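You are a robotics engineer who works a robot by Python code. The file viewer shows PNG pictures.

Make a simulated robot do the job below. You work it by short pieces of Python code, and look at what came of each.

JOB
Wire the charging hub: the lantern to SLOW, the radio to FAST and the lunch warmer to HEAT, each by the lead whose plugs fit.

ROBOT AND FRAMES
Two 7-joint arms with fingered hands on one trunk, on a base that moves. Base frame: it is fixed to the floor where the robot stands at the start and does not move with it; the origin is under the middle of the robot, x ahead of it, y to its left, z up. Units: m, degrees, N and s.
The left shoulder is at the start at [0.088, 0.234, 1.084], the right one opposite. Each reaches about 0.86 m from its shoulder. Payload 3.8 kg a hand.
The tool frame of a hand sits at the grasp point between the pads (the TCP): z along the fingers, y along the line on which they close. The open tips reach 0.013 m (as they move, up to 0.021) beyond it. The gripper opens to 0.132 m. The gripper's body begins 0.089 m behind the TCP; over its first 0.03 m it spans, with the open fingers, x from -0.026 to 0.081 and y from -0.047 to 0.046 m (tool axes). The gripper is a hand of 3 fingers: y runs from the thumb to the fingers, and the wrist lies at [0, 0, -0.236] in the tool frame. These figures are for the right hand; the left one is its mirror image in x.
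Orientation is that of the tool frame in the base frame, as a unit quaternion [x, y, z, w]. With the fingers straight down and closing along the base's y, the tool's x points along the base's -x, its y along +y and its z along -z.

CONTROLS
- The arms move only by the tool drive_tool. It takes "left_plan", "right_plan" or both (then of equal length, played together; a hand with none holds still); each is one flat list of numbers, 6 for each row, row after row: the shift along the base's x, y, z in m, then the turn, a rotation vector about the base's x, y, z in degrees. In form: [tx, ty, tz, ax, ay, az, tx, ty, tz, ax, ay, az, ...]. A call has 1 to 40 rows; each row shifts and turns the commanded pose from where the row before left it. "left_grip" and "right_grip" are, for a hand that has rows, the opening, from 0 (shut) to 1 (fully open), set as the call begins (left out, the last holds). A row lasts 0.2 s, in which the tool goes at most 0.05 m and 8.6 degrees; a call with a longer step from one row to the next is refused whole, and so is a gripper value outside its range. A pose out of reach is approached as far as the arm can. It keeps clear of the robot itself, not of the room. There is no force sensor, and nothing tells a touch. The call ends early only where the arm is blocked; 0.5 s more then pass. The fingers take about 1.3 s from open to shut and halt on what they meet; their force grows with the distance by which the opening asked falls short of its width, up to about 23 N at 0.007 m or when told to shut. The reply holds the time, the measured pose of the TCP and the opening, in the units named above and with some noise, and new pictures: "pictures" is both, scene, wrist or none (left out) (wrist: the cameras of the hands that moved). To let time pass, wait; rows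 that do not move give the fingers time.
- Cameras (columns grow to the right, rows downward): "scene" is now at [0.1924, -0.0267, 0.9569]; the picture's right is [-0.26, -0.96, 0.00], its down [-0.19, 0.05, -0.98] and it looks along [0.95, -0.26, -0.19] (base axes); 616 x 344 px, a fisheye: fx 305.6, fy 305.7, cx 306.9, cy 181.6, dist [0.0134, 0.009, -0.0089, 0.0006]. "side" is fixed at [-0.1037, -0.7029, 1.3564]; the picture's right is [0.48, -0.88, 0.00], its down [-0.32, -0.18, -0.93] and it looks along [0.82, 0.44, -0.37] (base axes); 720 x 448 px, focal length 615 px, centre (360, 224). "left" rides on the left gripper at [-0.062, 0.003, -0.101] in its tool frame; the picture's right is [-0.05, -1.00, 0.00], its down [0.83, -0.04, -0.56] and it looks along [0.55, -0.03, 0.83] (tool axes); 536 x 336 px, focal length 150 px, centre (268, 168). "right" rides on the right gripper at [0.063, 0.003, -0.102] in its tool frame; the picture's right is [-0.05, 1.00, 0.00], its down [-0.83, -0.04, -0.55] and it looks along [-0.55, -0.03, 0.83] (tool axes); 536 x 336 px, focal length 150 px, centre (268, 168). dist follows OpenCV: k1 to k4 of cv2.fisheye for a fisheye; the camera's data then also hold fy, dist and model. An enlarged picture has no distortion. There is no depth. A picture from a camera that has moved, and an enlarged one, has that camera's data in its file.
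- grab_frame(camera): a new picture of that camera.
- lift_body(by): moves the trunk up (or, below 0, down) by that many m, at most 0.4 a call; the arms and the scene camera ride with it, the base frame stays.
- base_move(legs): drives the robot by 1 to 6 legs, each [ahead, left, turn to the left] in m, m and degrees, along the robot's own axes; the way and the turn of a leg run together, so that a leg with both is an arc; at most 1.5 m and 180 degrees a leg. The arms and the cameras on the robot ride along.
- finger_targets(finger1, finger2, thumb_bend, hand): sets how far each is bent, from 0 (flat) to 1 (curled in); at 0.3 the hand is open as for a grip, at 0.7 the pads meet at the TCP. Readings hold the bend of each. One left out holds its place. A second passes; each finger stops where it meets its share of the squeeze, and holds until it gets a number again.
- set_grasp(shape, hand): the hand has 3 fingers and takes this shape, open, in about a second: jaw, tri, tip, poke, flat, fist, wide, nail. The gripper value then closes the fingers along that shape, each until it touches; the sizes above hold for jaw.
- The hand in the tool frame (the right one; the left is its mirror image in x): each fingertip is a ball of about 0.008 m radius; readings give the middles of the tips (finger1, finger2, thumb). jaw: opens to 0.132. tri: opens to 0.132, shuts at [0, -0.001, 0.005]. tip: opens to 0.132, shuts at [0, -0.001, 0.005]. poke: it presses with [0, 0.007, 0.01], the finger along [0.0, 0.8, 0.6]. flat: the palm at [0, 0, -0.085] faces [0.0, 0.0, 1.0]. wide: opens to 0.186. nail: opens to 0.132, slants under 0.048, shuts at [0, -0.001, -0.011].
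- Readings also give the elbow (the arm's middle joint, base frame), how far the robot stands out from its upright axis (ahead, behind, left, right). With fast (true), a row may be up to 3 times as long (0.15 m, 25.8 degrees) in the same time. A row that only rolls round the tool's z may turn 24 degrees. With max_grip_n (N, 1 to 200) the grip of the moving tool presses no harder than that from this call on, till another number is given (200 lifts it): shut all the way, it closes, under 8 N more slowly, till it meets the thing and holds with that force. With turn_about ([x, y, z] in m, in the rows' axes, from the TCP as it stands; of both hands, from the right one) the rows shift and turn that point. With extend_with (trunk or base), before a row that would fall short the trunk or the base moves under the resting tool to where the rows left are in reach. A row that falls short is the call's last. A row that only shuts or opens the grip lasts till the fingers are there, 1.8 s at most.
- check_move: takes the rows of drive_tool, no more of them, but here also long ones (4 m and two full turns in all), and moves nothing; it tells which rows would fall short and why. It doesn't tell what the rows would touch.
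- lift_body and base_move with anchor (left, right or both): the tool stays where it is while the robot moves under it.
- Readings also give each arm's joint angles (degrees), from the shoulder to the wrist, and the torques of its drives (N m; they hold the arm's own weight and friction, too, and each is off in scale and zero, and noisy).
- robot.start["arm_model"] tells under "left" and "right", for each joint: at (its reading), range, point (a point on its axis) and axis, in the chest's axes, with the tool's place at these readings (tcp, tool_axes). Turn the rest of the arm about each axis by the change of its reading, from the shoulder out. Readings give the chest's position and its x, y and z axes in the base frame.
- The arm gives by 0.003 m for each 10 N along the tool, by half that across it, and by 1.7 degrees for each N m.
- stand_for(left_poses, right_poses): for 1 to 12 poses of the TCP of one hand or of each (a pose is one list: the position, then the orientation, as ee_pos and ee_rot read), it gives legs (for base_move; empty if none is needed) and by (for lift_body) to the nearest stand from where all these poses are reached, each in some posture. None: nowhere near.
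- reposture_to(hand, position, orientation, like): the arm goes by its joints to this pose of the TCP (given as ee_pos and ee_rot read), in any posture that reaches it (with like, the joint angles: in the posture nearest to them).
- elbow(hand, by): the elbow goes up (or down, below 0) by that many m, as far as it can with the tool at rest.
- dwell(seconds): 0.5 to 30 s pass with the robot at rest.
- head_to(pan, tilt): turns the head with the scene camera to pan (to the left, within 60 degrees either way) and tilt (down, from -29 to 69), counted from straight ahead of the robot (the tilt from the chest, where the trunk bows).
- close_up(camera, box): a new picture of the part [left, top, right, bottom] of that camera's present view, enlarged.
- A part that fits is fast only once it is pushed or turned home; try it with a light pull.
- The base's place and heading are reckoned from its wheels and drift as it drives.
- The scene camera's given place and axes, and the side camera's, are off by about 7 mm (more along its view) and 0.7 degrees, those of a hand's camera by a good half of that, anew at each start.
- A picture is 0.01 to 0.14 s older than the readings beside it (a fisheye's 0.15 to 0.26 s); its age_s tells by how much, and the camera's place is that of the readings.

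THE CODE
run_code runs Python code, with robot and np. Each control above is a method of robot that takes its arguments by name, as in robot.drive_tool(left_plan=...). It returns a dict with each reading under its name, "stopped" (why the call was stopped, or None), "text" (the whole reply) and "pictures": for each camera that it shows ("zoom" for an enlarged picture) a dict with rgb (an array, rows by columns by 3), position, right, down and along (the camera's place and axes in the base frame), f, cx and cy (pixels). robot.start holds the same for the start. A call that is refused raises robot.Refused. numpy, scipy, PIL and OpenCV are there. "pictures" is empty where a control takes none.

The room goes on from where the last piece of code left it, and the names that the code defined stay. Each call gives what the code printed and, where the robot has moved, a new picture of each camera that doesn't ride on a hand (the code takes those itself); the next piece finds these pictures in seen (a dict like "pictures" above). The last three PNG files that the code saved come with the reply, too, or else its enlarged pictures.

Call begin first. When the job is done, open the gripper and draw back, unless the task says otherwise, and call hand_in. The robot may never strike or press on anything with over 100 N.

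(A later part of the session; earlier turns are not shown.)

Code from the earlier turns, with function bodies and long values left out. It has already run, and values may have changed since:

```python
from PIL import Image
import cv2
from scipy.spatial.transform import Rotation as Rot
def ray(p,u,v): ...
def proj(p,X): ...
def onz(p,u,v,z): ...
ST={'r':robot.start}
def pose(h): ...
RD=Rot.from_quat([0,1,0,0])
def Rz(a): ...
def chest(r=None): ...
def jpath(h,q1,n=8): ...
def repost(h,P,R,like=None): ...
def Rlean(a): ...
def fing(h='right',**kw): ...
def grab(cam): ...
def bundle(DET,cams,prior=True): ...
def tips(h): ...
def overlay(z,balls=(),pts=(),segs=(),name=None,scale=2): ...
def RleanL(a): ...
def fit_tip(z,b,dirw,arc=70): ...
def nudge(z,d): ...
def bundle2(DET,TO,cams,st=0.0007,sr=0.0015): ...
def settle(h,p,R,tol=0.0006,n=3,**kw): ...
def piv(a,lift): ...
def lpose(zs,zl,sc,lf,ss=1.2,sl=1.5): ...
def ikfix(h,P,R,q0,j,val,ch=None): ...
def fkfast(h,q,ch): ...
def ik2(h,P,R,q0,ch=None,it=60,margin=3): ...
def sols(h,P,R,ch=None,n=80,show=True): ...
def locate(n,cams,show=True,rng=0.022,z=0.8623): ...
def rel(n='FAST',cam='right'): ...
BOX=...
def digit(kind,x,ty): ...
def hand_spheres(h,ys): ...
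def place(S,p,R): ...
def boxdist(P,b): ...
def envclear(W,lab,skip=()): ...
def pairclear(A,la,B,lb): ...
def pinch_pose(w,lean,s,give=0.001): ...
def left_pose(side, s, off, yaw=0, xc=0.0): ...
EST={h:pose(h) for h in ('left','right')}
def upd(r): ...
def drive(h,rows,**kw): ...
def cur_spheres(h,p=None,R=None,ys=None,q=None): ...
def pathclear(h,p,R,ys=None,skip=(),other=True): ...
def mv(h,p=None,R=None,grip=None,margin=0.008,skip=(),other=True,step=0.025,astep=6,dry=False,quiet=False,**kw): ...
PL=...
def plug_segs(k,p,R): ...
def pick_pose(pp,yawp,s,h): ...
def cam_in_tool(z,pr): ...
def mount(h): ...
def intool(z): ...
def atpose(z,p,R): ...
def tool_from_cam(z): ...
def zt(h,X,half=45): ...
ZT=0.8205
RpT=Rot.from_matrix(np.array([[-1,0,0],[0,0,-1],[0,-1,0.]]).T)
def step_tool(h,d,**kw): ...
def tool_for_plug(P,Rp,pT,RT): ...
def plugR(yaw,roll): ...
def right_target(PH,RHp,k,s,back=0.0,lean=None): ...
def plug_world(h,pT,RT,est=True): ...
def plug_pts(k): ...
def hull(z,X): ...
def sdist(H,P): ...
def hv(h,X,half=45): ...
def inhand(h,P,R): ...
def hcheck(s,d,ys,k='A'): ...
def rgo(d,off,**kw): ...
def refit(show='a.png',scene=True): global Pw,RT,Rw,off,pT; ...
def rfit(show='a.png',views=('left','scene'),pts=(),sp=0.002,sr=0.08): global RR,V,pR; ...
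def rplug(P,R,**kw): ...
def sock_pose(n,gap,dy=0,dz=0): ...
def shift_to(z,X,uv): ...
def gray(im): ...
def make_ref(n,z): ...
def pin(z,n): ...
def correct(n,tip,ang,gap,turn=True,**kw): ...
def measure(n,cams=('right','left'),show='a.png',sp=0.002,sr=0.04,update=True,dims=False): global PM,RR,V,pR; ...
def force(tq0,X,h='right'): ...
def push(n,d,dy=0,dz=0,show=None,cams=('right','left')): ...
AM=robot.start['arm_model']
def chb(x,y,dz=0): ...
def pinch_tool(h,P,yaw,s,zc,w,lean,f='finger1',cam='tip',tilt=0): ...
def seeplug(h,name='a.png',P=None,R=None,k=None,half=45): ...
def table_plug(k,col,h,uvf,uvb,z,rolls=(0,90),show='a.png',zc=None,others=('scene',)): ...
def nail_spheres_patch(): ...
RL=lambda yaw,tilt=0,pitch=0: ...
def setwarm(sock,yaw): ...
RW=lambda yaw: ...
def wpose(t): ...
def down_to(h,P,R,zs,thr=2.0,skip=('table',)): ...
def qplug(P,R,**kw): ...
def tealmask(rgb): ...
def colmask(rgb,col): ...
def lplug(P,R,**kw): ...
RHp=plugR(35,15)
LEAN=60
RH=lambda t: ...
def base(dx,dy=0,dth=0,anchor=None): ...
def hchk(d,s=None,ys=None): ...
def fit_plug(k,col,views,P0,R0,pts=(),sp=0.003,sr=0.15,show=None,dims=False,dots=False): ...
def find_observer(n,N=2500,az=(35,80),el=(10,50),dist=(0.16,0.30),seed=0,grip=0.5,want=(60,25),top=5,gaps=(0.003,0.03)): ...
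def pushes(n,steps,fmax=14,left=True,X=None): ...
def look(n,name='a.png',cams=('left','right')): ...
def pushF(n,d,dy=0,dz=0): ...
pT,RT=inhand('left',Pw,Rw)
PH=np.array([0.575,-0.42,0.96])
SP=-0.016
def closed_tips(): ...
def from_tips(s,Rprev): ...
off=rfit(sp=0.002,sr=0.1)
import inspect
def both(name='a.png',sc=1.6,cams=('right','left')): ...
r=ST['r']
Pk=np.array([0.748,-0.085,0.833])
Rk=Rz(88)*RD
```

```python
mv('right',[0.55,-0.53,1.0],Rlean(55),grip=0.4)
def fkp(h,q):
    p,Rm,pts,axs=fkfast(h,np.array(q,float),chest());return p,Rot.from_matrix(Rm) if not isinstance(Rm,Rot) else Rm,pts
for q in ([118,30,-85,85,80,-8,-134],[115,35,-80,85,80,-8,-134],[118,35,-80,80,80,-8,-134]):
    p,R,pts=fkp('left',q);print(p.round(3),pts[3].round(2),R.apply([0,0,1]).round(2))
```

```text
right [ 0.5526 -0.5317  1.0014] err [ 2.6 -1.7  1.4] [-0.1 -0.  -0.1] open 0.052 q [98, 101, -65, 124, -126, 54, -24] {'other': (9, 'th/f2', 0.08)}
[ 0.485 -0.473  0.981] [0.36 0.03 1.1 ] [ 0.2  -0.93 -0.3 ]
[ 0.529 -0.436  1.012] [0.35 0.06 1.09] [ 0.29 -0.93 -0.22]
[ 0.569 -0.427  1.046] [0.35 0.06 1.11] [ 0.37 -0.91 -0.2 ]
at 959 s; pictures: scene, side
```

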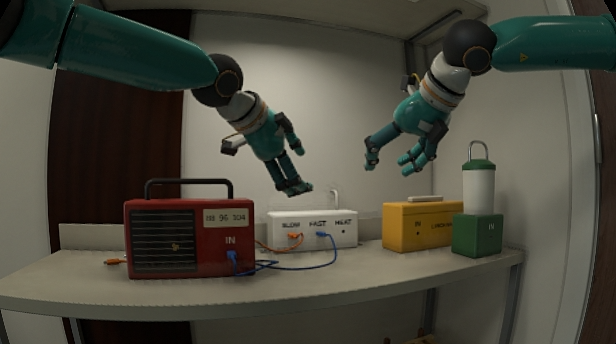

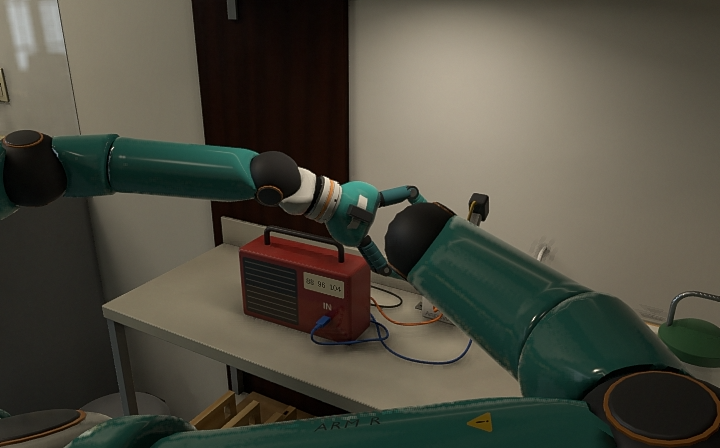

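```python
for q in ([120,50,-82,72,80,-8,-134],[122,55,-85,80,80,-8,-134],[120,60,-82,85,80,-8,-134],[120,65,-85,85,80,-8,-134]):
    p,R,pts=fkp('left',q);print(q,p.round(3),pts[3].round(2),R.apply([0,0,1]).round(2));mv('left',p,R,dry=True)
```

```text
[120, 50, -82, 72, 80, -8, -134] [ 0.721 -0.232  1.109] [0.34 0.14 1.14] [ 0.7  -0.7  -0.14]
NOT MOVED left {'rhandle': (15, 'f1', 0.39)} every row is in reach
[122, 55, -85, 80, 80, -8, -134] [ 0.691 -0.226  1.107] [0.32 0.16 1.15] [ 0.66 -0.73 -0.17]
NOT MOVED left {'rhandle': (16, 'f1', 0.39)} every row is in reach
[120, 60, -82, 85, 80, -8, -134] [ 0.677 -0.202  1.118] [0.31 0.19 1.15] [ 0.66 -0.74 -0.14]
NOT MOVED left {'rhandle': (18, 'f1', 0.4)} every row is in reach
[120, 65, -85, 85, 80, -8, -134] [ 0.697 -0.141  1.106] [0.3  0.21 1.15] [ 0.73 -0.66 -0.17]
NOT MOVED left {'radio': (24, 'f1', 0.21), 'rhandle': (3, 'f1', 0.38)} every row is in reach
at 959 s; pictures: scene, side
```

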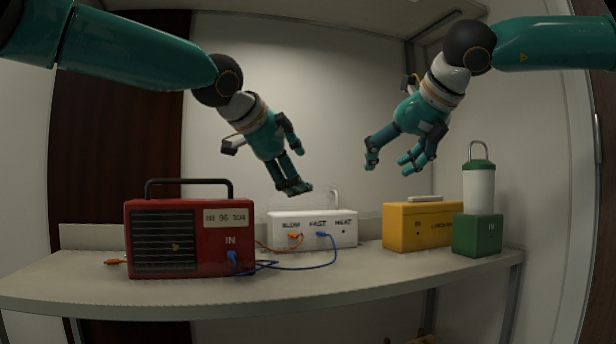

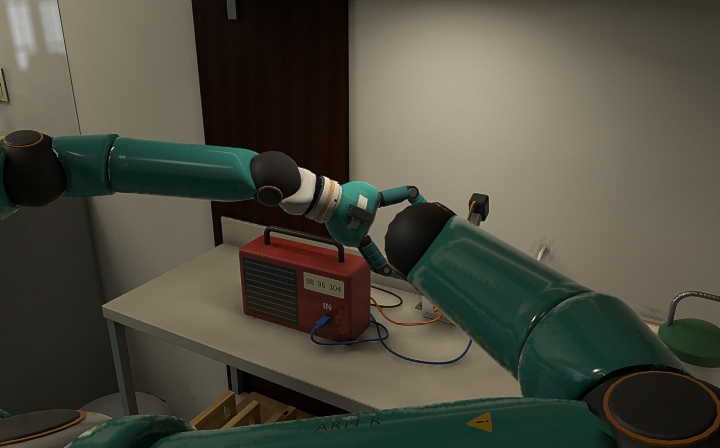

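```python
p0,R0=EST['left'];mv('left',p0+[0,0.02,0.07],grip=0.3)
p,R,pts=fkp('left',[124,56,-86,86,80,-8,-134]);mv('left',p,R)
q=np.array(ST['r']['left_joint angles']);q2=q.copy();q2[4]-=180;q2[5]*=-1;q2[6]+=180;print(q,q2);jpath('left',q2,5)
```

```text
left [ 0.655  -0.3895  1.0674] err [ 0.1 -0.1 -0.3] [ 0.1 -0.2 -0.1] open 0.0403 q [128, 30, -82, 62, 88, -31, -142] {}
left [ 0.6524 -0.2522  1.112 ] err [0.9 1.9 1. ] [ 0.1 -0.1  0.3] open 0.0389 q [121, 56, -81, 86, 79, -11, -136] {}
[ 120.8   56.   -80.8   86.3   79.   -11.2 -135.8] [ 120.8   56.   -80.8   86.3 -101.    11.2   44.2]
tcp [ 0.6518 -0.2525  1.1098] z [ 0.6019 -0.7772 -0.1836] wrist [ 0.5096 -0.0688  1.1533] elbow [0.3217 0.1638 1.1485]
tcp [ 0.6567 -0.2535  1.1435] z [ 0.6225 -0.7815 -0.0414] wrist [ 0.5095 -0.0688  1.1533] elbow [0.3217 0.1638 1.1485]
tcp [ 0.6394 -0.2663  1.1521] z [ 0.5497 -0.8354 -0.0046] wrist [ 0.5095 -0.0689  1.1533] elbow [0.3217 0.1638 1.1485]
tcp [ 0.6315 -0.27    1.1307] z [ 0.516  -0.8513 -0.0951] wrist [ 0.5094 -0.0689  1.1532] elbow [0.3217 0.1638 1.1485]
tcp [ 0.6517 -0.2525  1.1097] z [ 0.6017 -0.7773 -0.1837] wrist [ 0.5095 -0.0689  1.1531] elbow [0.3217 0.1638 1.1485]
at 961 s; pictures: scene, side
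```

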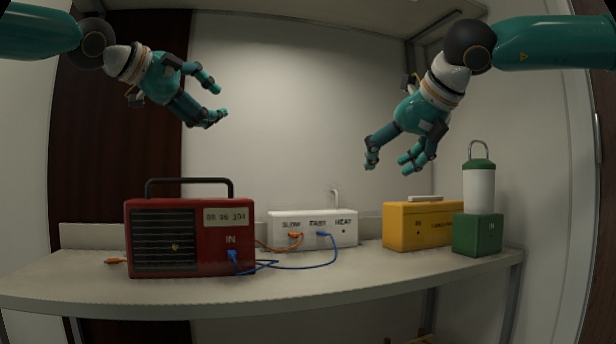

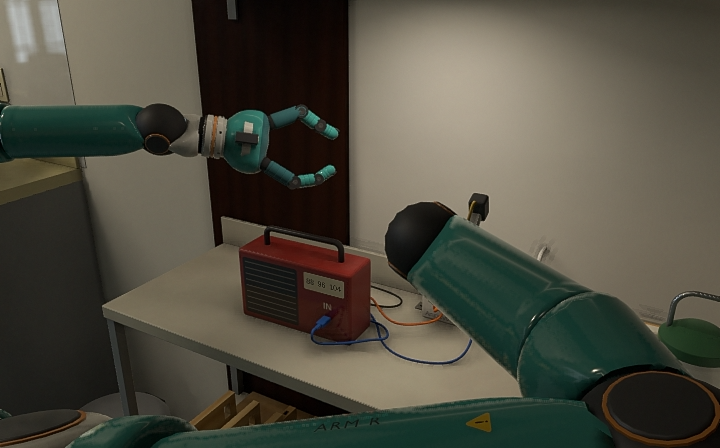

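```python
repost('left',*EST['left'],like=q2);EST['left']=pose('left')
mv('left',[0.57,-0.11,1.03],RL(80,20))
print(ST['r']['left_elbow'],ST['r']['right_elbow'],ST['r']['stands out'])
for h in ('left','right'):
    W,lab,q=cur_spheres(h)
    for t in (0.5,1):
        W2=W.copy();W2[:,:3]+=np.array([0.13,0.02,0])*t;print(h,t,{k:(round(v[0]*1000),v[1]) for k,v in envclear(W2,lab).items() if v[0]<0.06})
```

```text
left at [0.6513, -0.2533, 1.1109] [123.0, 56.4, -82.9, 86.4, -99.0, 9.8, 43.7] elbow [0.3205, 0.1643, 1.1498]
left [ 0.5707 -0.1098  1.0318] err [0.7 0.2 1.8] [0.1 0.1 0.1] open 0.0388 q [143, 53, -96, 82, -78, 80, 48] {}
[0.3023, 0.1224, 1.2395] [0.1384, -0.7308, 1.1479] [0.675, 0.28, 0.396, 0.607]
left 0.5 {'rhandle': (47, 'f2')}
left 1 {'rhandle': (55, 'f2')}
right 0.5 {}
right 1 {}
at 969 s; pictures: scene, side
```

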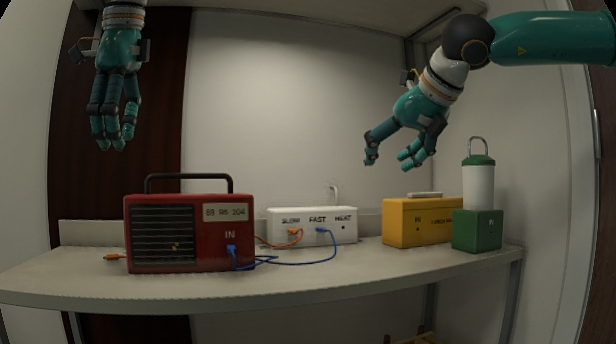

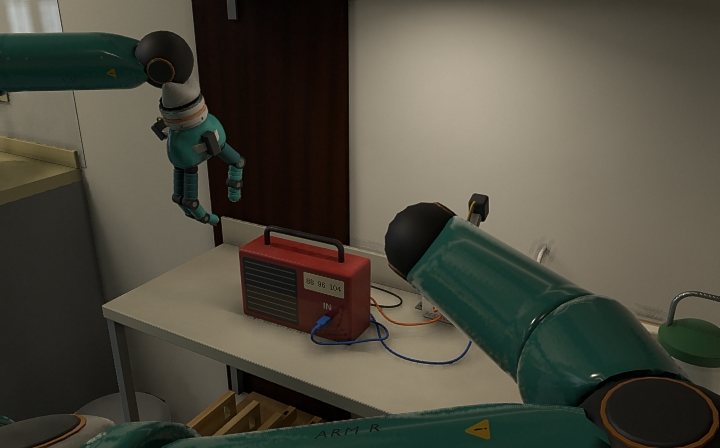

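```python
upd(robot.elbow(hand='left',by=-0.06))
base(0.13,0.02)
mv('left',[0.752,-0.085,0.93],Rz(88)*RD,grip=0.3)
upd(robot.dwell(seconds=0.5))
g=grab('left');Image.fromarray(cv2.resize(np.ascontiguousarray(g['rgb']),None,fx=2,fy=2,interpolation=cv2.INTER_CUBIC)).save('b.png')
z=hv('left',[0.765,-0.085,0.826],60);overlay(z,name='a.png',scale=1.5);print(z['rgb'].shape)
```

```text
base [0.0739, -0.1782, 0.3] [0.676, 0.28, 0.397, 0.607] L [0.7004, -0.0898, 1.0325] R [0.6812, -0.5101, 1.0023]
left [ 0.7519 -0.0863  0.9272] err [-0.1 -1.3 -2.8] [ 0.   0.2 -0.1] open 0.0388 q [122, 29, -73, 34, -88, 97, 29] {'wall': (19, 'th', 1.0), 'radio': (19, 'f2', 0.78)}
(336, 536, 3)
at 974 s; pictures: scene, side, b.png, a.png
```

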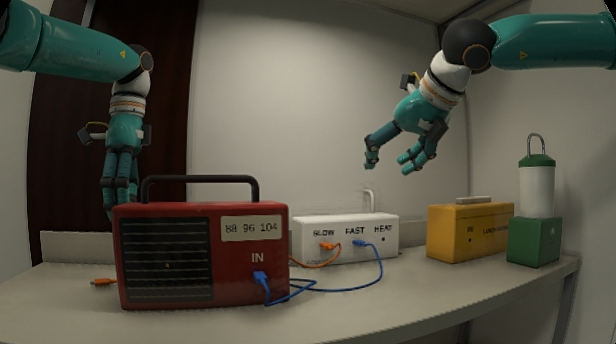

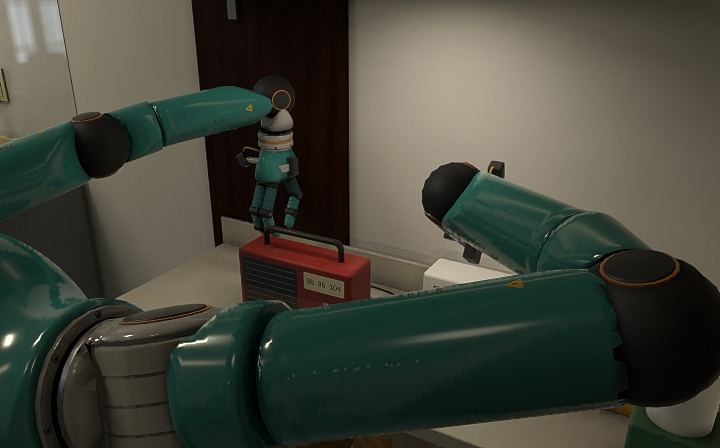

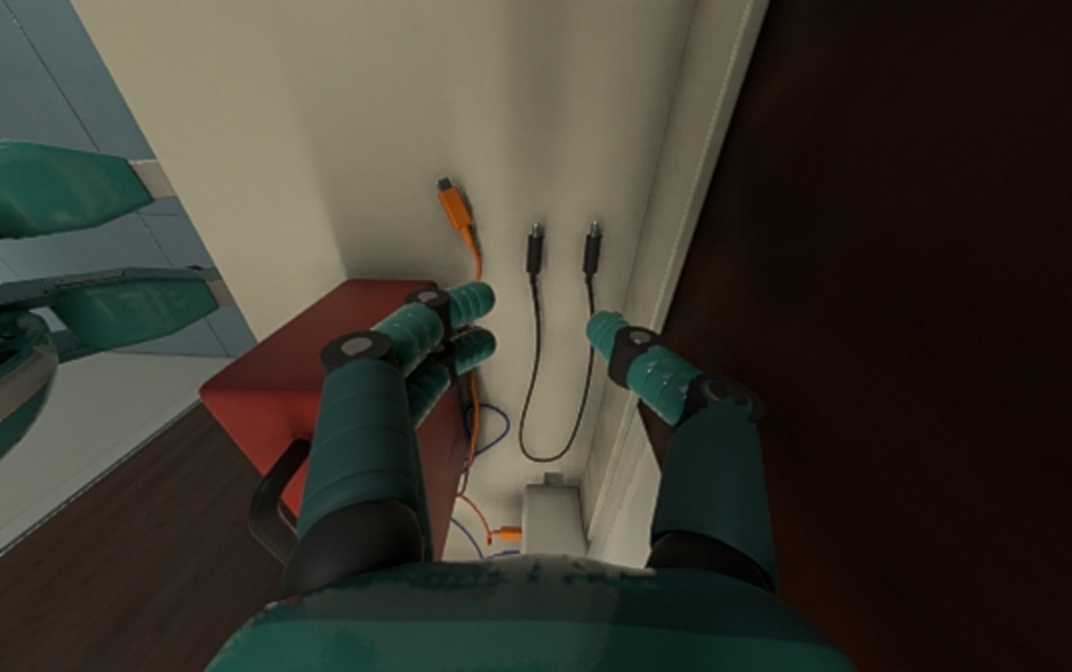

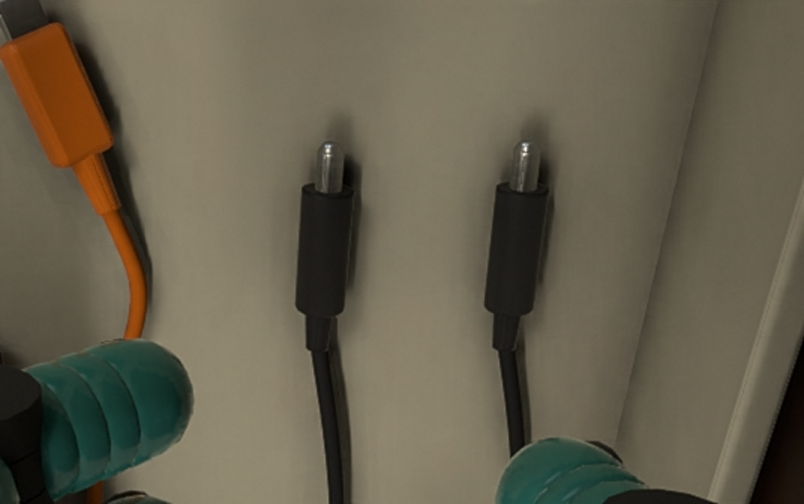

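```python
def P2(u,v,zz=ZT+0.0052): return onz(z,u/1.5,v/1.5,zz)
tipK=P2(331,141);fr=P2(327.5,190);bk=P2(320,312);rl=P2(318,349)
print(tipK,fr,bk,rl,[round(np.linalg.norm(a-b)*1000,1) for a,b in [(tipK,fr),(fr,bk),(bk,rl),(P2(299,250),P2(349,253)),(P2(315.5,170),P2(343.5,171))]])
PL['K']=dict(L=0.028,W=0.0105,T=0.0105,sl=0.0095,sw=0.0055,st=0.0055,ch=0.002,tw=0.003,tt=0.003,rl=0.010,round=True)
KP='K';COL='black'
yw=np.degrees(np.arctan2(*(fr-bk)[[1,0]]));print(yw)
zK=hv('left',(fr+bk)/2,45)
Pw,Rw,off=fit_plug('K','black',[(zK,0)],fr,plugR(yw,0),show='a.png',dots=True,sp=0.001,sr=0.05)
print(Pw,Rw.as_euler('ZYX',degrees=True))
print(zK['rgb'][168,268],zK['rgb'][168,200])
```

```text
[ 0.7499 -0.0628  0.8257] [ 0.7493 -0.0725  0.8257] [ 0.7481 -0.099   0.8257] [ 0.7477 -0.1077  0.8257] [np.float64(9.7), np.float64(26.5), np.float64(8.8), np.float64(10.7), np.float64(5.7)]
87.27343009428569
[ 0.7502 -0.0706  0.8257] [87.0417 -2.6757 -0.2609]
[33 29 28] [127 120  99]
at 974 s; pictures: a.png
```

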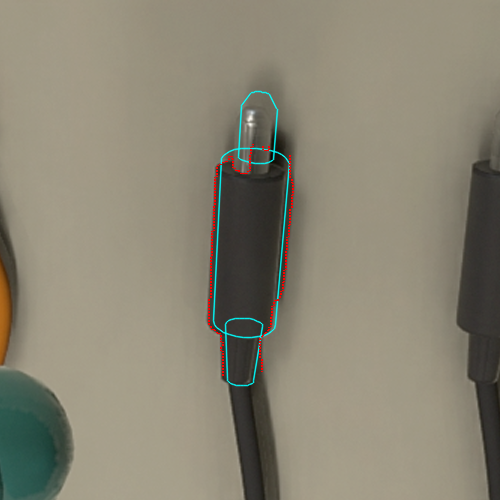

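```python
uv=proj(zK,(fr+bk)/2).astype(int);a=cv2.GaussianBlur(zK['rgb'],(0,0),0.7)
print([tuple(int(x) for x in a[uv[1],uv[0]+j]) for j in range(-27,36,3)])
uv=proj(zK,fr).astype(int);print([tuple(int(x) for x in a[uv[1]-5,uv[0]+j]) for j in range(-27,36,3)])
print([tuple(int(x) for x in a[uv[1]+j,uv[0]+8]) for j in range(-27,20,3)])
```

```text
[(101, 95, 78), (98, 93, 77), (43, 40, 32), (31, 30, 25), (29, 27, 24), (28, 25, 23), (29, 26, 24), (29, 27, 25), (30, 28, 26), (30, 28, 26), (28, 26, 24), (26, 25, 22), (25, 23, 20), (24, 22, 19), (24, 22, 18), (25, 23, 19), (32, 30, 23), (29, 26, 20), (32, 29, 22), (71, 66, 54), (80, 75, 61)]
[(100, 94, 78), (97, 91, 75), (82, 77, 65), (54, 51, 42), (34, 31, 25), (38, 34, 27), (69, 64, 53), (70, 65, 55), (82, 78, 69), (56, 53, 46), (38, 37, 31), (43, 41, 33), (55, 51, 41), (49, 46, 37), (8, 8, 4), (8, 7, 4), (16, 14, 10), (32, 30, 23), (49, 45, 36), (83, 78, 64), (103, 97, 80)]
[(60, 56, 46), (59, 55, 46), (53, 52, 42), (53, 50, 42), (52, 49, 40), (50, 47, 38), (48, 46, 37), (51, 48, 38), (49, 46, 38), (48, 46, 37), (29, 28, 23), (19, 19, 16), (22, 21, 19), (24, 22, 20), (24, 22, 19), (23, 22, 19)]
at 974 s; pictures: none, as the robot has not moved
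```

```python
PL['K'].update(L=0.026,W=0.0105,T=0.0105,sl=0.0095,ch=0.002,tw=0.003,rl=0.009)
_colmask=colmask
def colmask(rgb,col):
    if col!='black': return _colmask(rgb,col)
    a=cv2.GaussianBlur(rgb,(0,0),0.9).astype(np.float32)+2;R_,G_,B_=a[...,0],a[...,1],a[...,2]
    return (a.max(2)<BK[0])&(B_>BK[1]*R_)&(G_<1.15*R_)
BK=[58,0.78]
Pw=np.array([0.7492,-0.0730,ZT+0.0052]);yw=87.3;Rw=plugR(yw,0)
Pt,Rt=pick_pose(Pw,yw,-0.0122,0.0085)
mv('left',[Pt[0],Pt[1],0.86],Rt,grip=0.19,skip=('table',));upd(robot.dwell(seconds=0.5))
Pw2,Rw2,off=fit_plug('K','black',[(hv('left',Pw+Rw.apply([-0.01,0,0]),45),0)],Pw,Rw,show='a.png',dots=True,sp=0.001,sr=0.03)
print(Pw2,Rw2.as_euler('ZYX',degrees=True))
seeplug('left','b.png');
```

```text
left [ 0.7495 -0.0833  0.8594] err [ 0.9  1.9 -0.6] [0.2 0.2 0.4] open 0.0254 q [116, 31, -74, 40, -89, 91, 32] {'upstand': (13, 'th', 1.0), 'wall': (19, 'th', 0.0), 'radio': (14, 'f2', 1.0)}
[ 0.749  -0.0717  0.8252] [87.0141 -0.1577  0.0094]
at 976 s; pictures: scene, side, a.png, b.png
```

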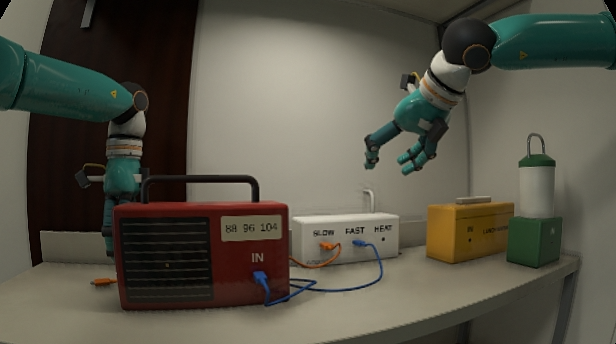

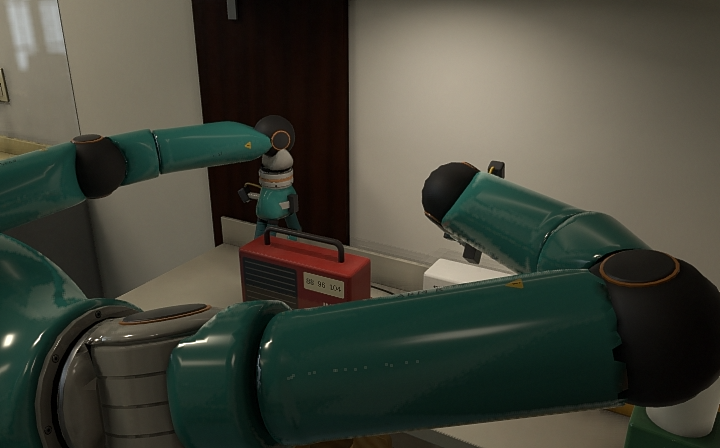

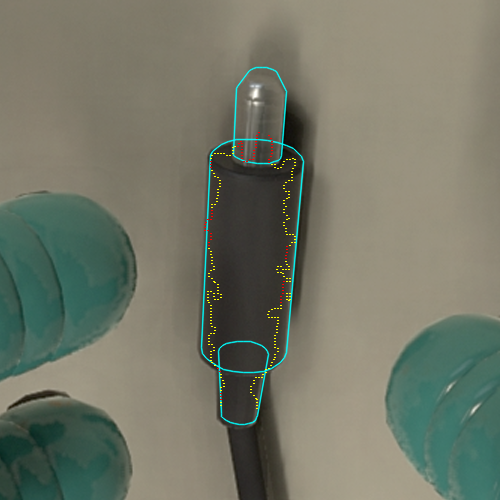

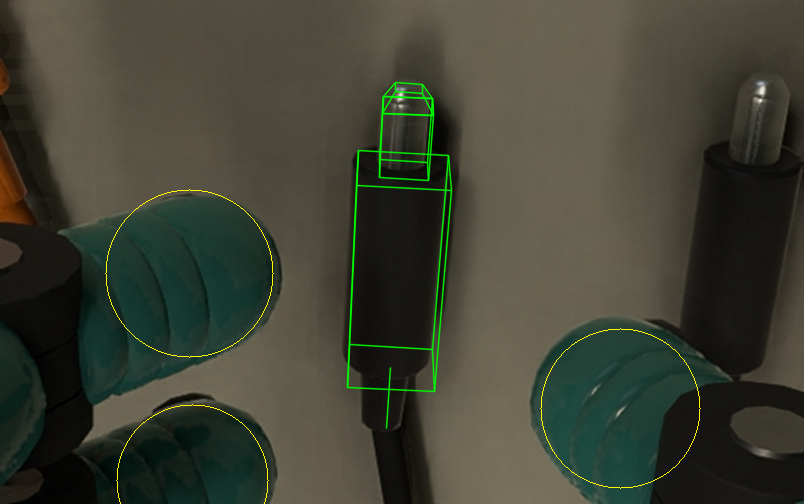

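```python
Pw=np.array([0.7487,-0.0728,ZT+0.0052]);yw=87.0;Rw=plugR(yw,0)
Pt,Rt=pick_pose(Pw,yw,-0.0120,0.0085)
down_to('left',Pt,Rt,[0.843,0.838,0.835,0.834,0.833,0.8325],thr=1.5)
seeplug('left','a.png');
```

```text
left [ 0.7485 -0.084   0.8434] err [0.4 0.8 0.4] [ 0.2 -0.  -0.1] open 0.0246 q [114, 31, -75, 41, -90, 90, 32] {'upstand': (5, 'th', 1.0), 'radio': (17, 'f2', 1.0)}
   0.838 [0.7481, -0.0848, 0.8379] [0. 0. 0.]
   0.835 [0.7476, -0.0847, 0.835] [ 0.   0.  -0.3]
   0.834 [0.7476, -0.0848, 0.8348] [-0.4 -0.1 -2.2]
at 980 s; pictures: scene, side, a.png
```

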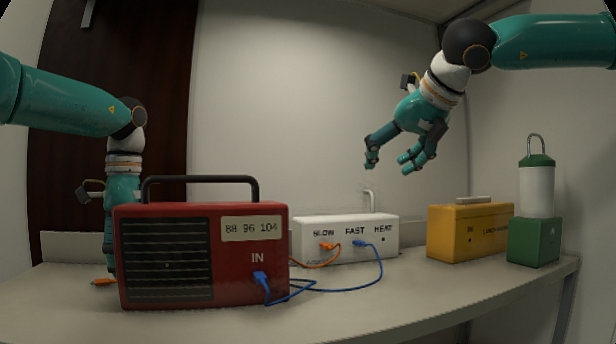

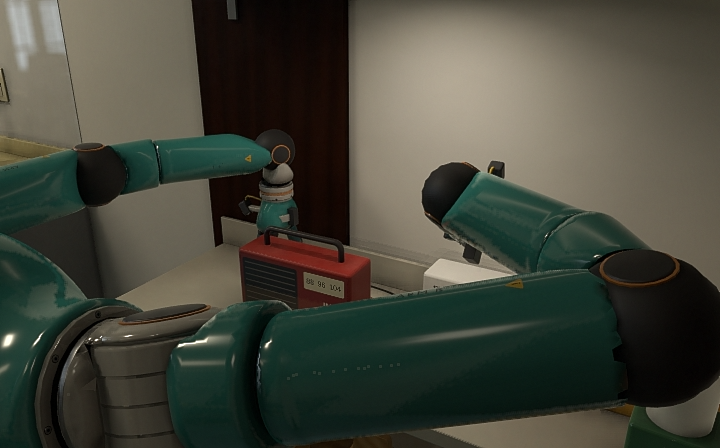

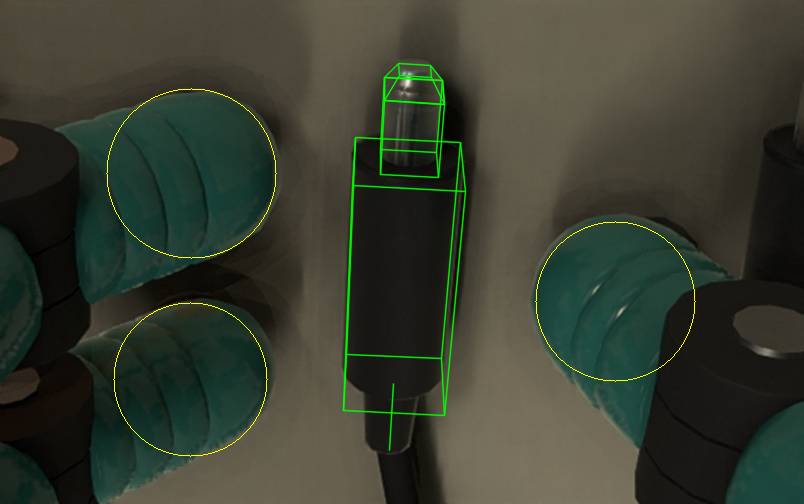

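```python
r=drive('left',[[0]*6]*3,left_grip=0.11,max_grip_n=12)
r=drive('left',[[0]*6]*5,left_grip=0.0,max_grip_n=12);print(r['left_opening'],(np.array(r['left_fingertips'])*1000).round(1).tolist(),r['left_ee_pos'])
pT,RT=inhand('left',Pw,Rw)
seeplug('left','a.png')
r=drive('left',[[0,0,0.004,0,0,0]]*2+[[0,0,0.008,0,0,0]]*2);r=upd(robot.dwell(seconds=0.5));print(r['left_opening'],(np.array(r['left_fingertips'])*1000).round(1).tolist())
Pw,Rw=plug_world('left',pT,RT);seeplug('left','b.png');
```

```text
0.0105 [[-11.8, 11.4, 4.5], [12.1, 10.9, 5.1], [-0.7, -11.9, 3.5]] [0.748, -0.0846, 0.8344]
0.0002 [[-12.0, 5.2, 4.6], [11.5, 6.5, 5.0], [-0.2, -6.4, 4.2]]
at 984 s; pictures: scene, side, a.png, b.png
```

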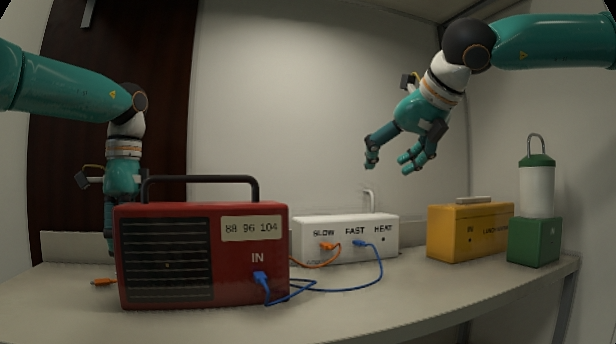

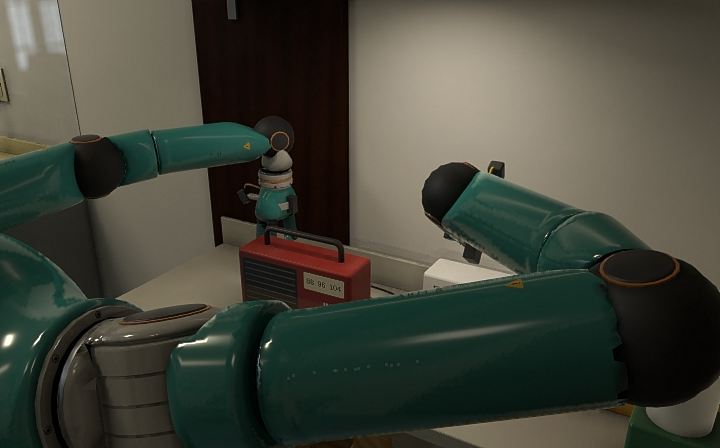

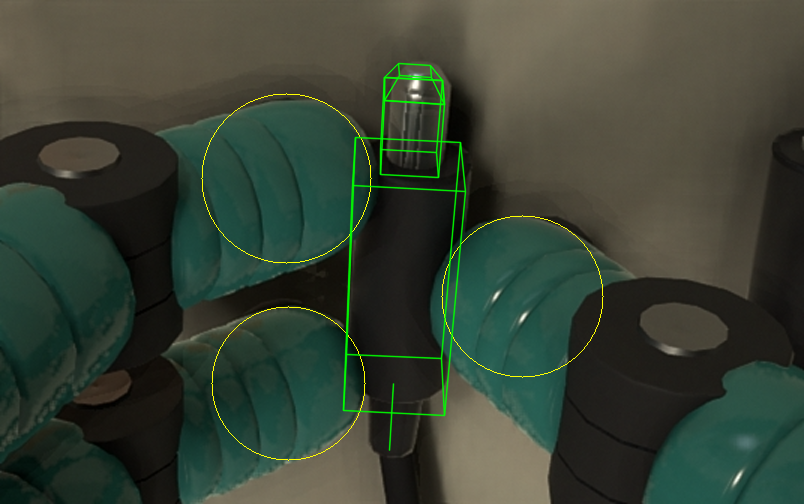

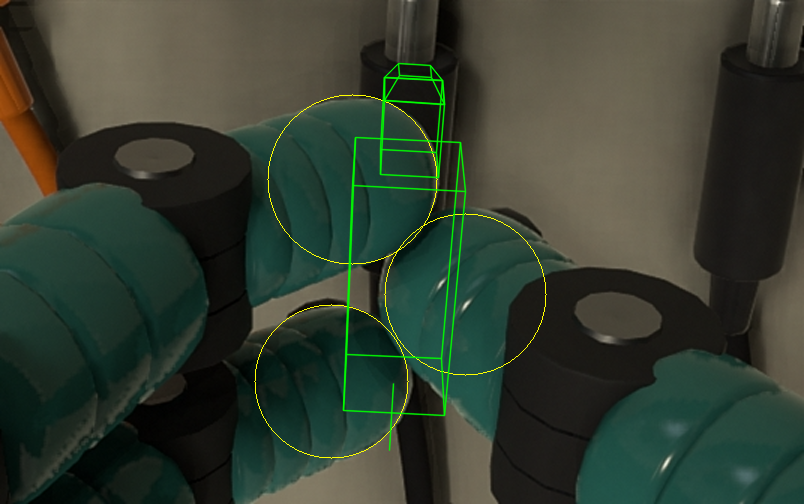

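```python
mv('left',[0.748,-0.085,0.90],grip=0.1,skip=('table',),margin=0.004)
mv('left',[0.71,-0.04,0.94])
r=upd(robot.set_grasp(shape='nail',hand='left'))
r=drive('left',[[0]*6]*5,left_grip=0.17,max_grip_n=5);print(r['left_opening'],(np.array(r['left_fingertips'])*1000).round(1).tolist())
Pw=np.array([0.7492,-0.0728,ZT+0.0052]);yw=87.0;Rw=plugR(yw,0)
Pt,Rt=pick_pose(Pw,yw,-0.0120,0.0085)
mv('left',[Pt[0],Pt[1]+0.02,0.91],Rt);mv('left',[Pt[0],Pt[1],0.845],Rt,skip=('table',),margin=0.003);upd(robot.dwell(seconds=0.5))
seeplug('left','a.png')
g=grab('left');Image.fromarray(cv2.resize(np.ascontiguousarray(g['rgb']),None,fx=2,fy=2,interpolation=cv2.INTER_CUBIC)).save('b.png')
```

```text
left [ 0.748  -0.0862  0.9011] err [ 0.  -1.2  1.1] [-0. -0.  0.] open 0.0114 q [119, 31, -74, 40, -88, 95, 31] {'upstand': (16, 'th', 0.0), 'radio': (20, 'f2', 0.0)}
left [ 0.7094 -0.0374  0.9373] err [-0.6  2.6 -2.7] [-0.  -0.2  0. ] open 0.012 q [118, 46, -71, 63, -86, 98, 40] {'radio': (20, 'f2', 0.0)}
0.0234 [[-13.0, 18.5, -11.7], [12.3, 18.8, -10.7], [-0.1, -21.1, -12.5]]
left [ 0.7478 -0.0634  0.91  ] err [-0.8  1.4  0. ] [0.  0.  0.1] open 0.0234 q [119, 34, -73, 42, -88, 96, 30] {}
left [ 0.7479 -0.0859  0.8443] err [-0.7 -1.1 -0.7] [ 0.2 -0.   0.1] open 0.0234 q [114, 31, -75, 41, -90, 90, 32] {'upstand': (5, 'th', 1.0), 'radio': (18, 'f2', 1.0)}
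at 993 s; pictures: scene, side, a.png, b.png
```

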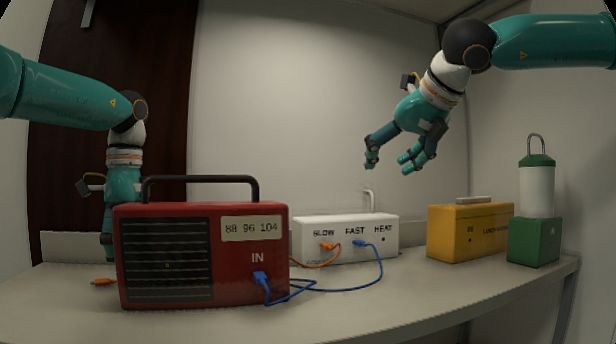

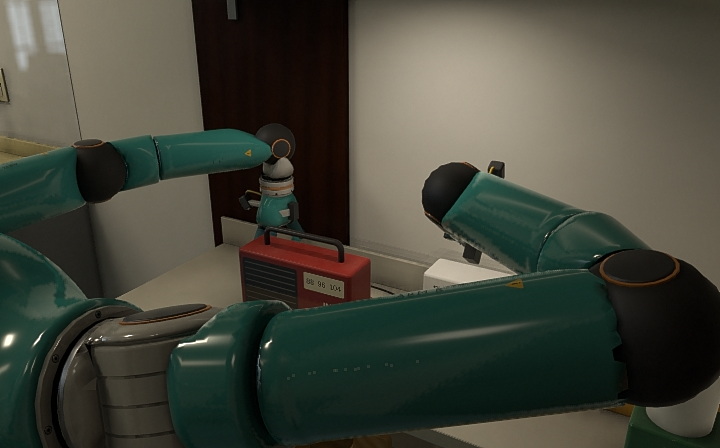

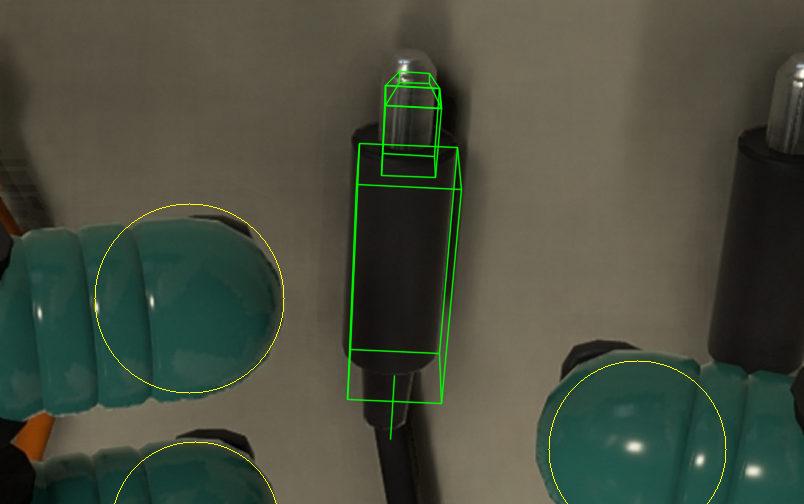

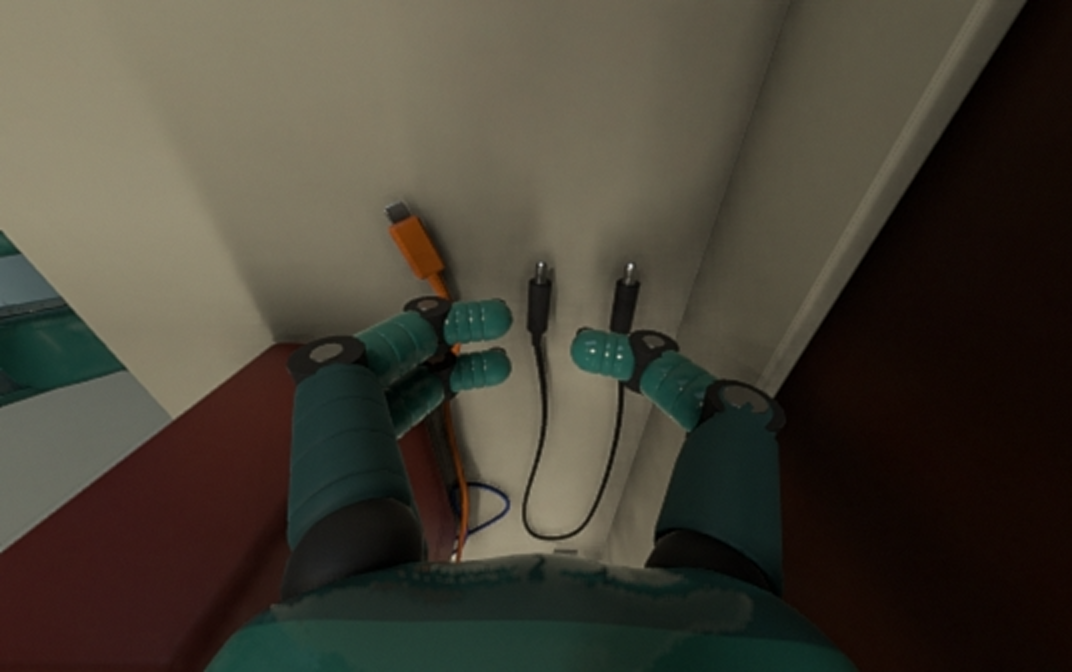

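```python
p,R=EST['left'];gp=atpose(intool(g,'left'),p,R) if False else g
def ontool(u,v,xt):
    d=ray(g,u,v);d=d[1] if isinstance(d,tuple) else d
    pp,RR_=pose('left');n=RR_.apply([1,0,0]);t=((pp+n*xt-g['position'])@n)/(d@n);X=g['position']+t*d;return (RR_.inv().apply(X-pp)*1000).round(1),X.round(4)
print('thumb d',ontool(655/2,342/2,-0.0095),'k',ontool(742/2,398/2,-0.0105))
print('F d',ontool(427/2,304/2,-0.0215),'k',ontool(328/2,352/2,-0.0225))
print('upstand foot',onz(g,715/2,200/2,ZT),onz(g,680/2,325/2,ZT),'top',onz(g,880/2,185/2,0.882),onz(g,775/2,355/2,0.882))
print('K2',onz(g,628/2,286/2,ZT+0.005),'K1',onz(g,540/2,286/2,ZT+0.005),'radio corner',onz(g,275/2,345/2,ZT))
```

```text
thumb d (array([ -9.5, -41. , -17.3]), array([ 0.7892, -0.0784,  0.8614])) k (array([-10.5, -56.6, -46.3]), array([ 0.8048, -0.0782,  0.8905]))
F d (array([-21.5,  40.8, -18.4]), array([ 0.7081, -0.0622,  0.8626])) k (array([-22.5,  56.3, -48.5]), array([ 0.6927, -0.0605,  0.8927]))
upstand foot [ 0.8179 -0.0361  0.8205] [ 0.8191 -0.0954  0.8205] top [ 0.8189 -0.0238  0.882 ] [ 0.8159 -0.069   0.882 ]
K2 [ 0.7871 -0.0717  0.8255] K1 [ 0.7467 -0.0717  0.8255] radio corner [ 0.6035 -0.1085  0.8205]
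at 993 s; pictures: none, as the robot has not moved
```

```python
BOX['upstand']=((0.819,-0.37),(0.012,0.49),-2.2,(0.79,0.882))
mv('left',[0.745,-0.08,0.90],skip=('table',),margin=0.003,quiet=True);mv('left',[0.71,-0.04,0.94],quiet=True)
r=upd(robot.set_grasp(shape='jaw',hand='left'));r=drive('left',[[0]*6]*5,left_grip=0.19,max_grip_n=4)
Pw=np.array([0.7485,-0.0715,ZT+0.0052]);yw=87.0;Rw=plugR(yw,0)
Pt,Rt=pick_pose(Pw,yw,-0.0125,0.0085)
mv('left',[Pt[0],Pt[1]+0.02,0.91],Rt,quiet=True)
down_to('left',Pt,Rt,[0.843,0.837,0.835,0.8345],thr=1.0)
r=drive('left',[[0]*6]*2,left_grip=0.10,max_grip_n=4);r=drive('left',[[0]*6]*4,left_grip=0.04,max_grip_n=4);print(r['left_opening'])
pT,RT=inhand('left',Pw,Rw);seeplug('left','a.png')
r=drive('left',[[-0.0004,0.006,0,0,0,0]]*13);r=upd(robot.dwell(seconds=0.5));print(r['left_opening'],r['left_ee_pos'])
Pw,Rw=plug_world('left',pT,RT);seeplug('left','b.png')
def full(cam,name,sc=2):
    g=grab(cam);Image.fromarray((255*(cv2.resize(np.ascontiguousarray(g['rgb']),None,fx=sc,fy=sc,interpolation=cv2.INTER_CUBIC)/255.)**0.8).astype(np.uint8)).save(name);return g
g=full('left','c.png')
```

```text
left [ 0.7495 -0.0842  0.8431] err [ 1.7 -0.2  0.1] [-0.  -0.2 -0.3] open 0.0253 q [114, 31, -75, 41, -90, 90, 32] {'upstand': (9, 'th', 1.0), 'radio': (17, 'f2', 1.0)}
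   0.837 [0.7483, -0.0854, 0.8372] [0. 0. 0.]
   0.835 [0.7463, -0.0841, 0.8343] [-0.2 -0.1  0.3]
   0.8345 [0.7487, -0.0846, 0.8348] [-0.3 -0.1 -2. ]
0.0102
0.0105 [0.7434, -0.0065, 0.8353]
at 1013 s; pictures: scene, side, a.png, b.png, c.png
```

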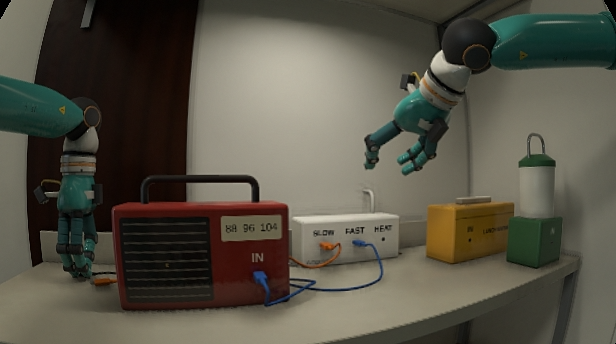

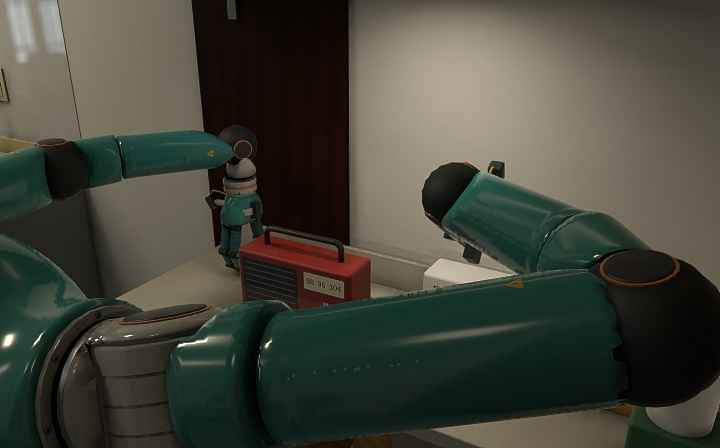

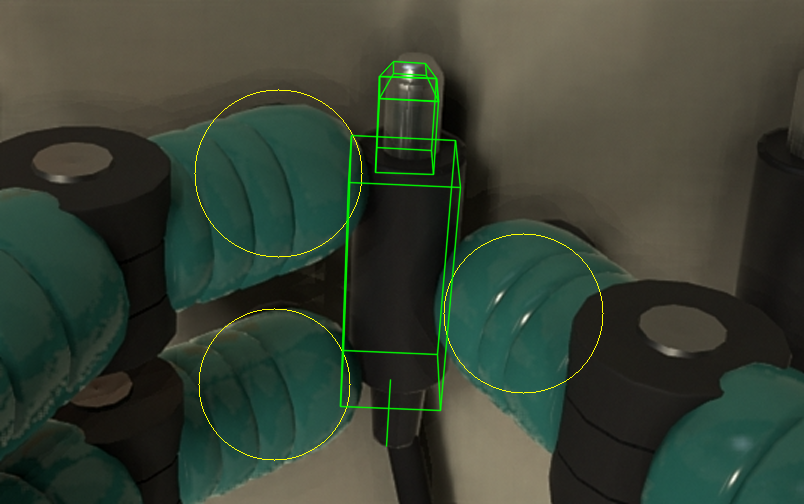

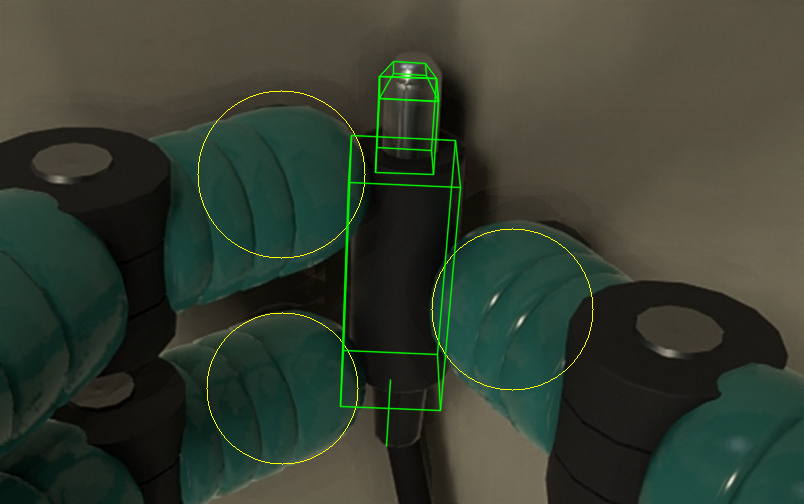

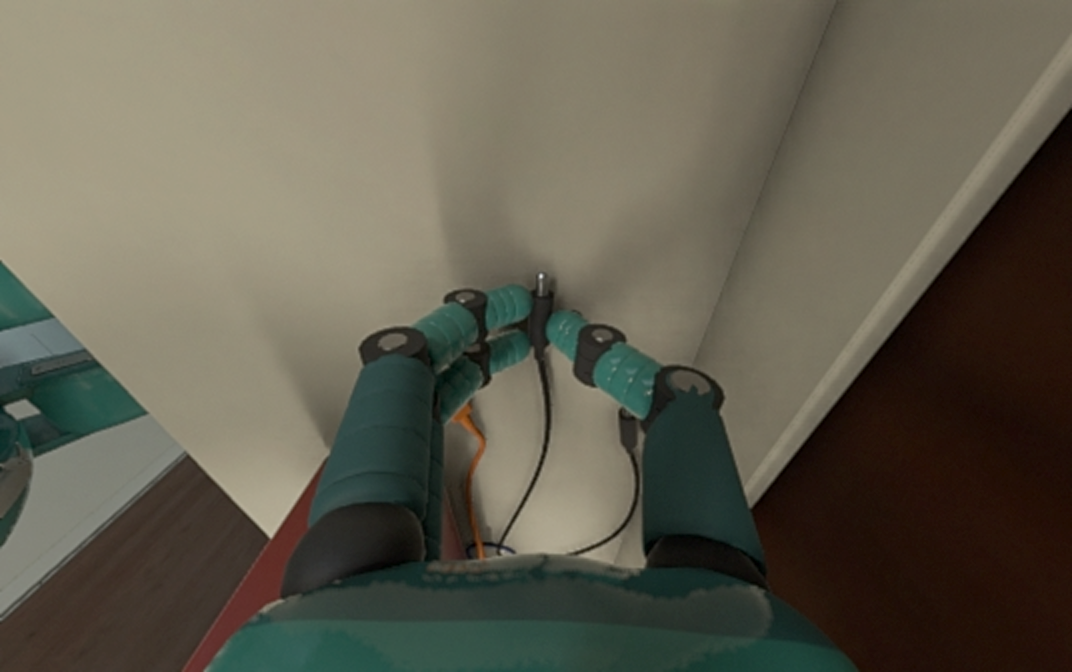

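```python
r=drive('left',[[0]*6]*3,left_grip=0.19)
drive('left',[[0,0,0.01,0,0,0]]*3);mv('left',[0.715,-0.01,0.92],quiet=True)
r=upd(robot.set_grasp(shape='nail',hand='left'));r=drive('left',[[0]*6]*5,left_grip=0.16,max_grip_n=5)
Pt,Rt=pick_pose(Pw,87,-0.0125,0.0085)
mv('left',[Pt[0],Pt[1],0.845],Rt,skip=('table',),margin=0.003);upd(robot.dwell(seconds=0.5))
z=hv('left',Pw+Rw.apply([-0.01,0,0]),45);seeplug('left','a.png');print(Pw)
```

```text
left [ 0.7434 -0.0064  0.846 ] err [ 0.6 -0.4  1. ] [0.  0.2 0.2] open 0.0213 q [111, 43, -74, 51, -89, 90, 30] {'upstand': (18, 'th', 1.0)}
[0.7434 0.0065 0.8259]
at 1028 s; pictures: scene, side, a.png
```

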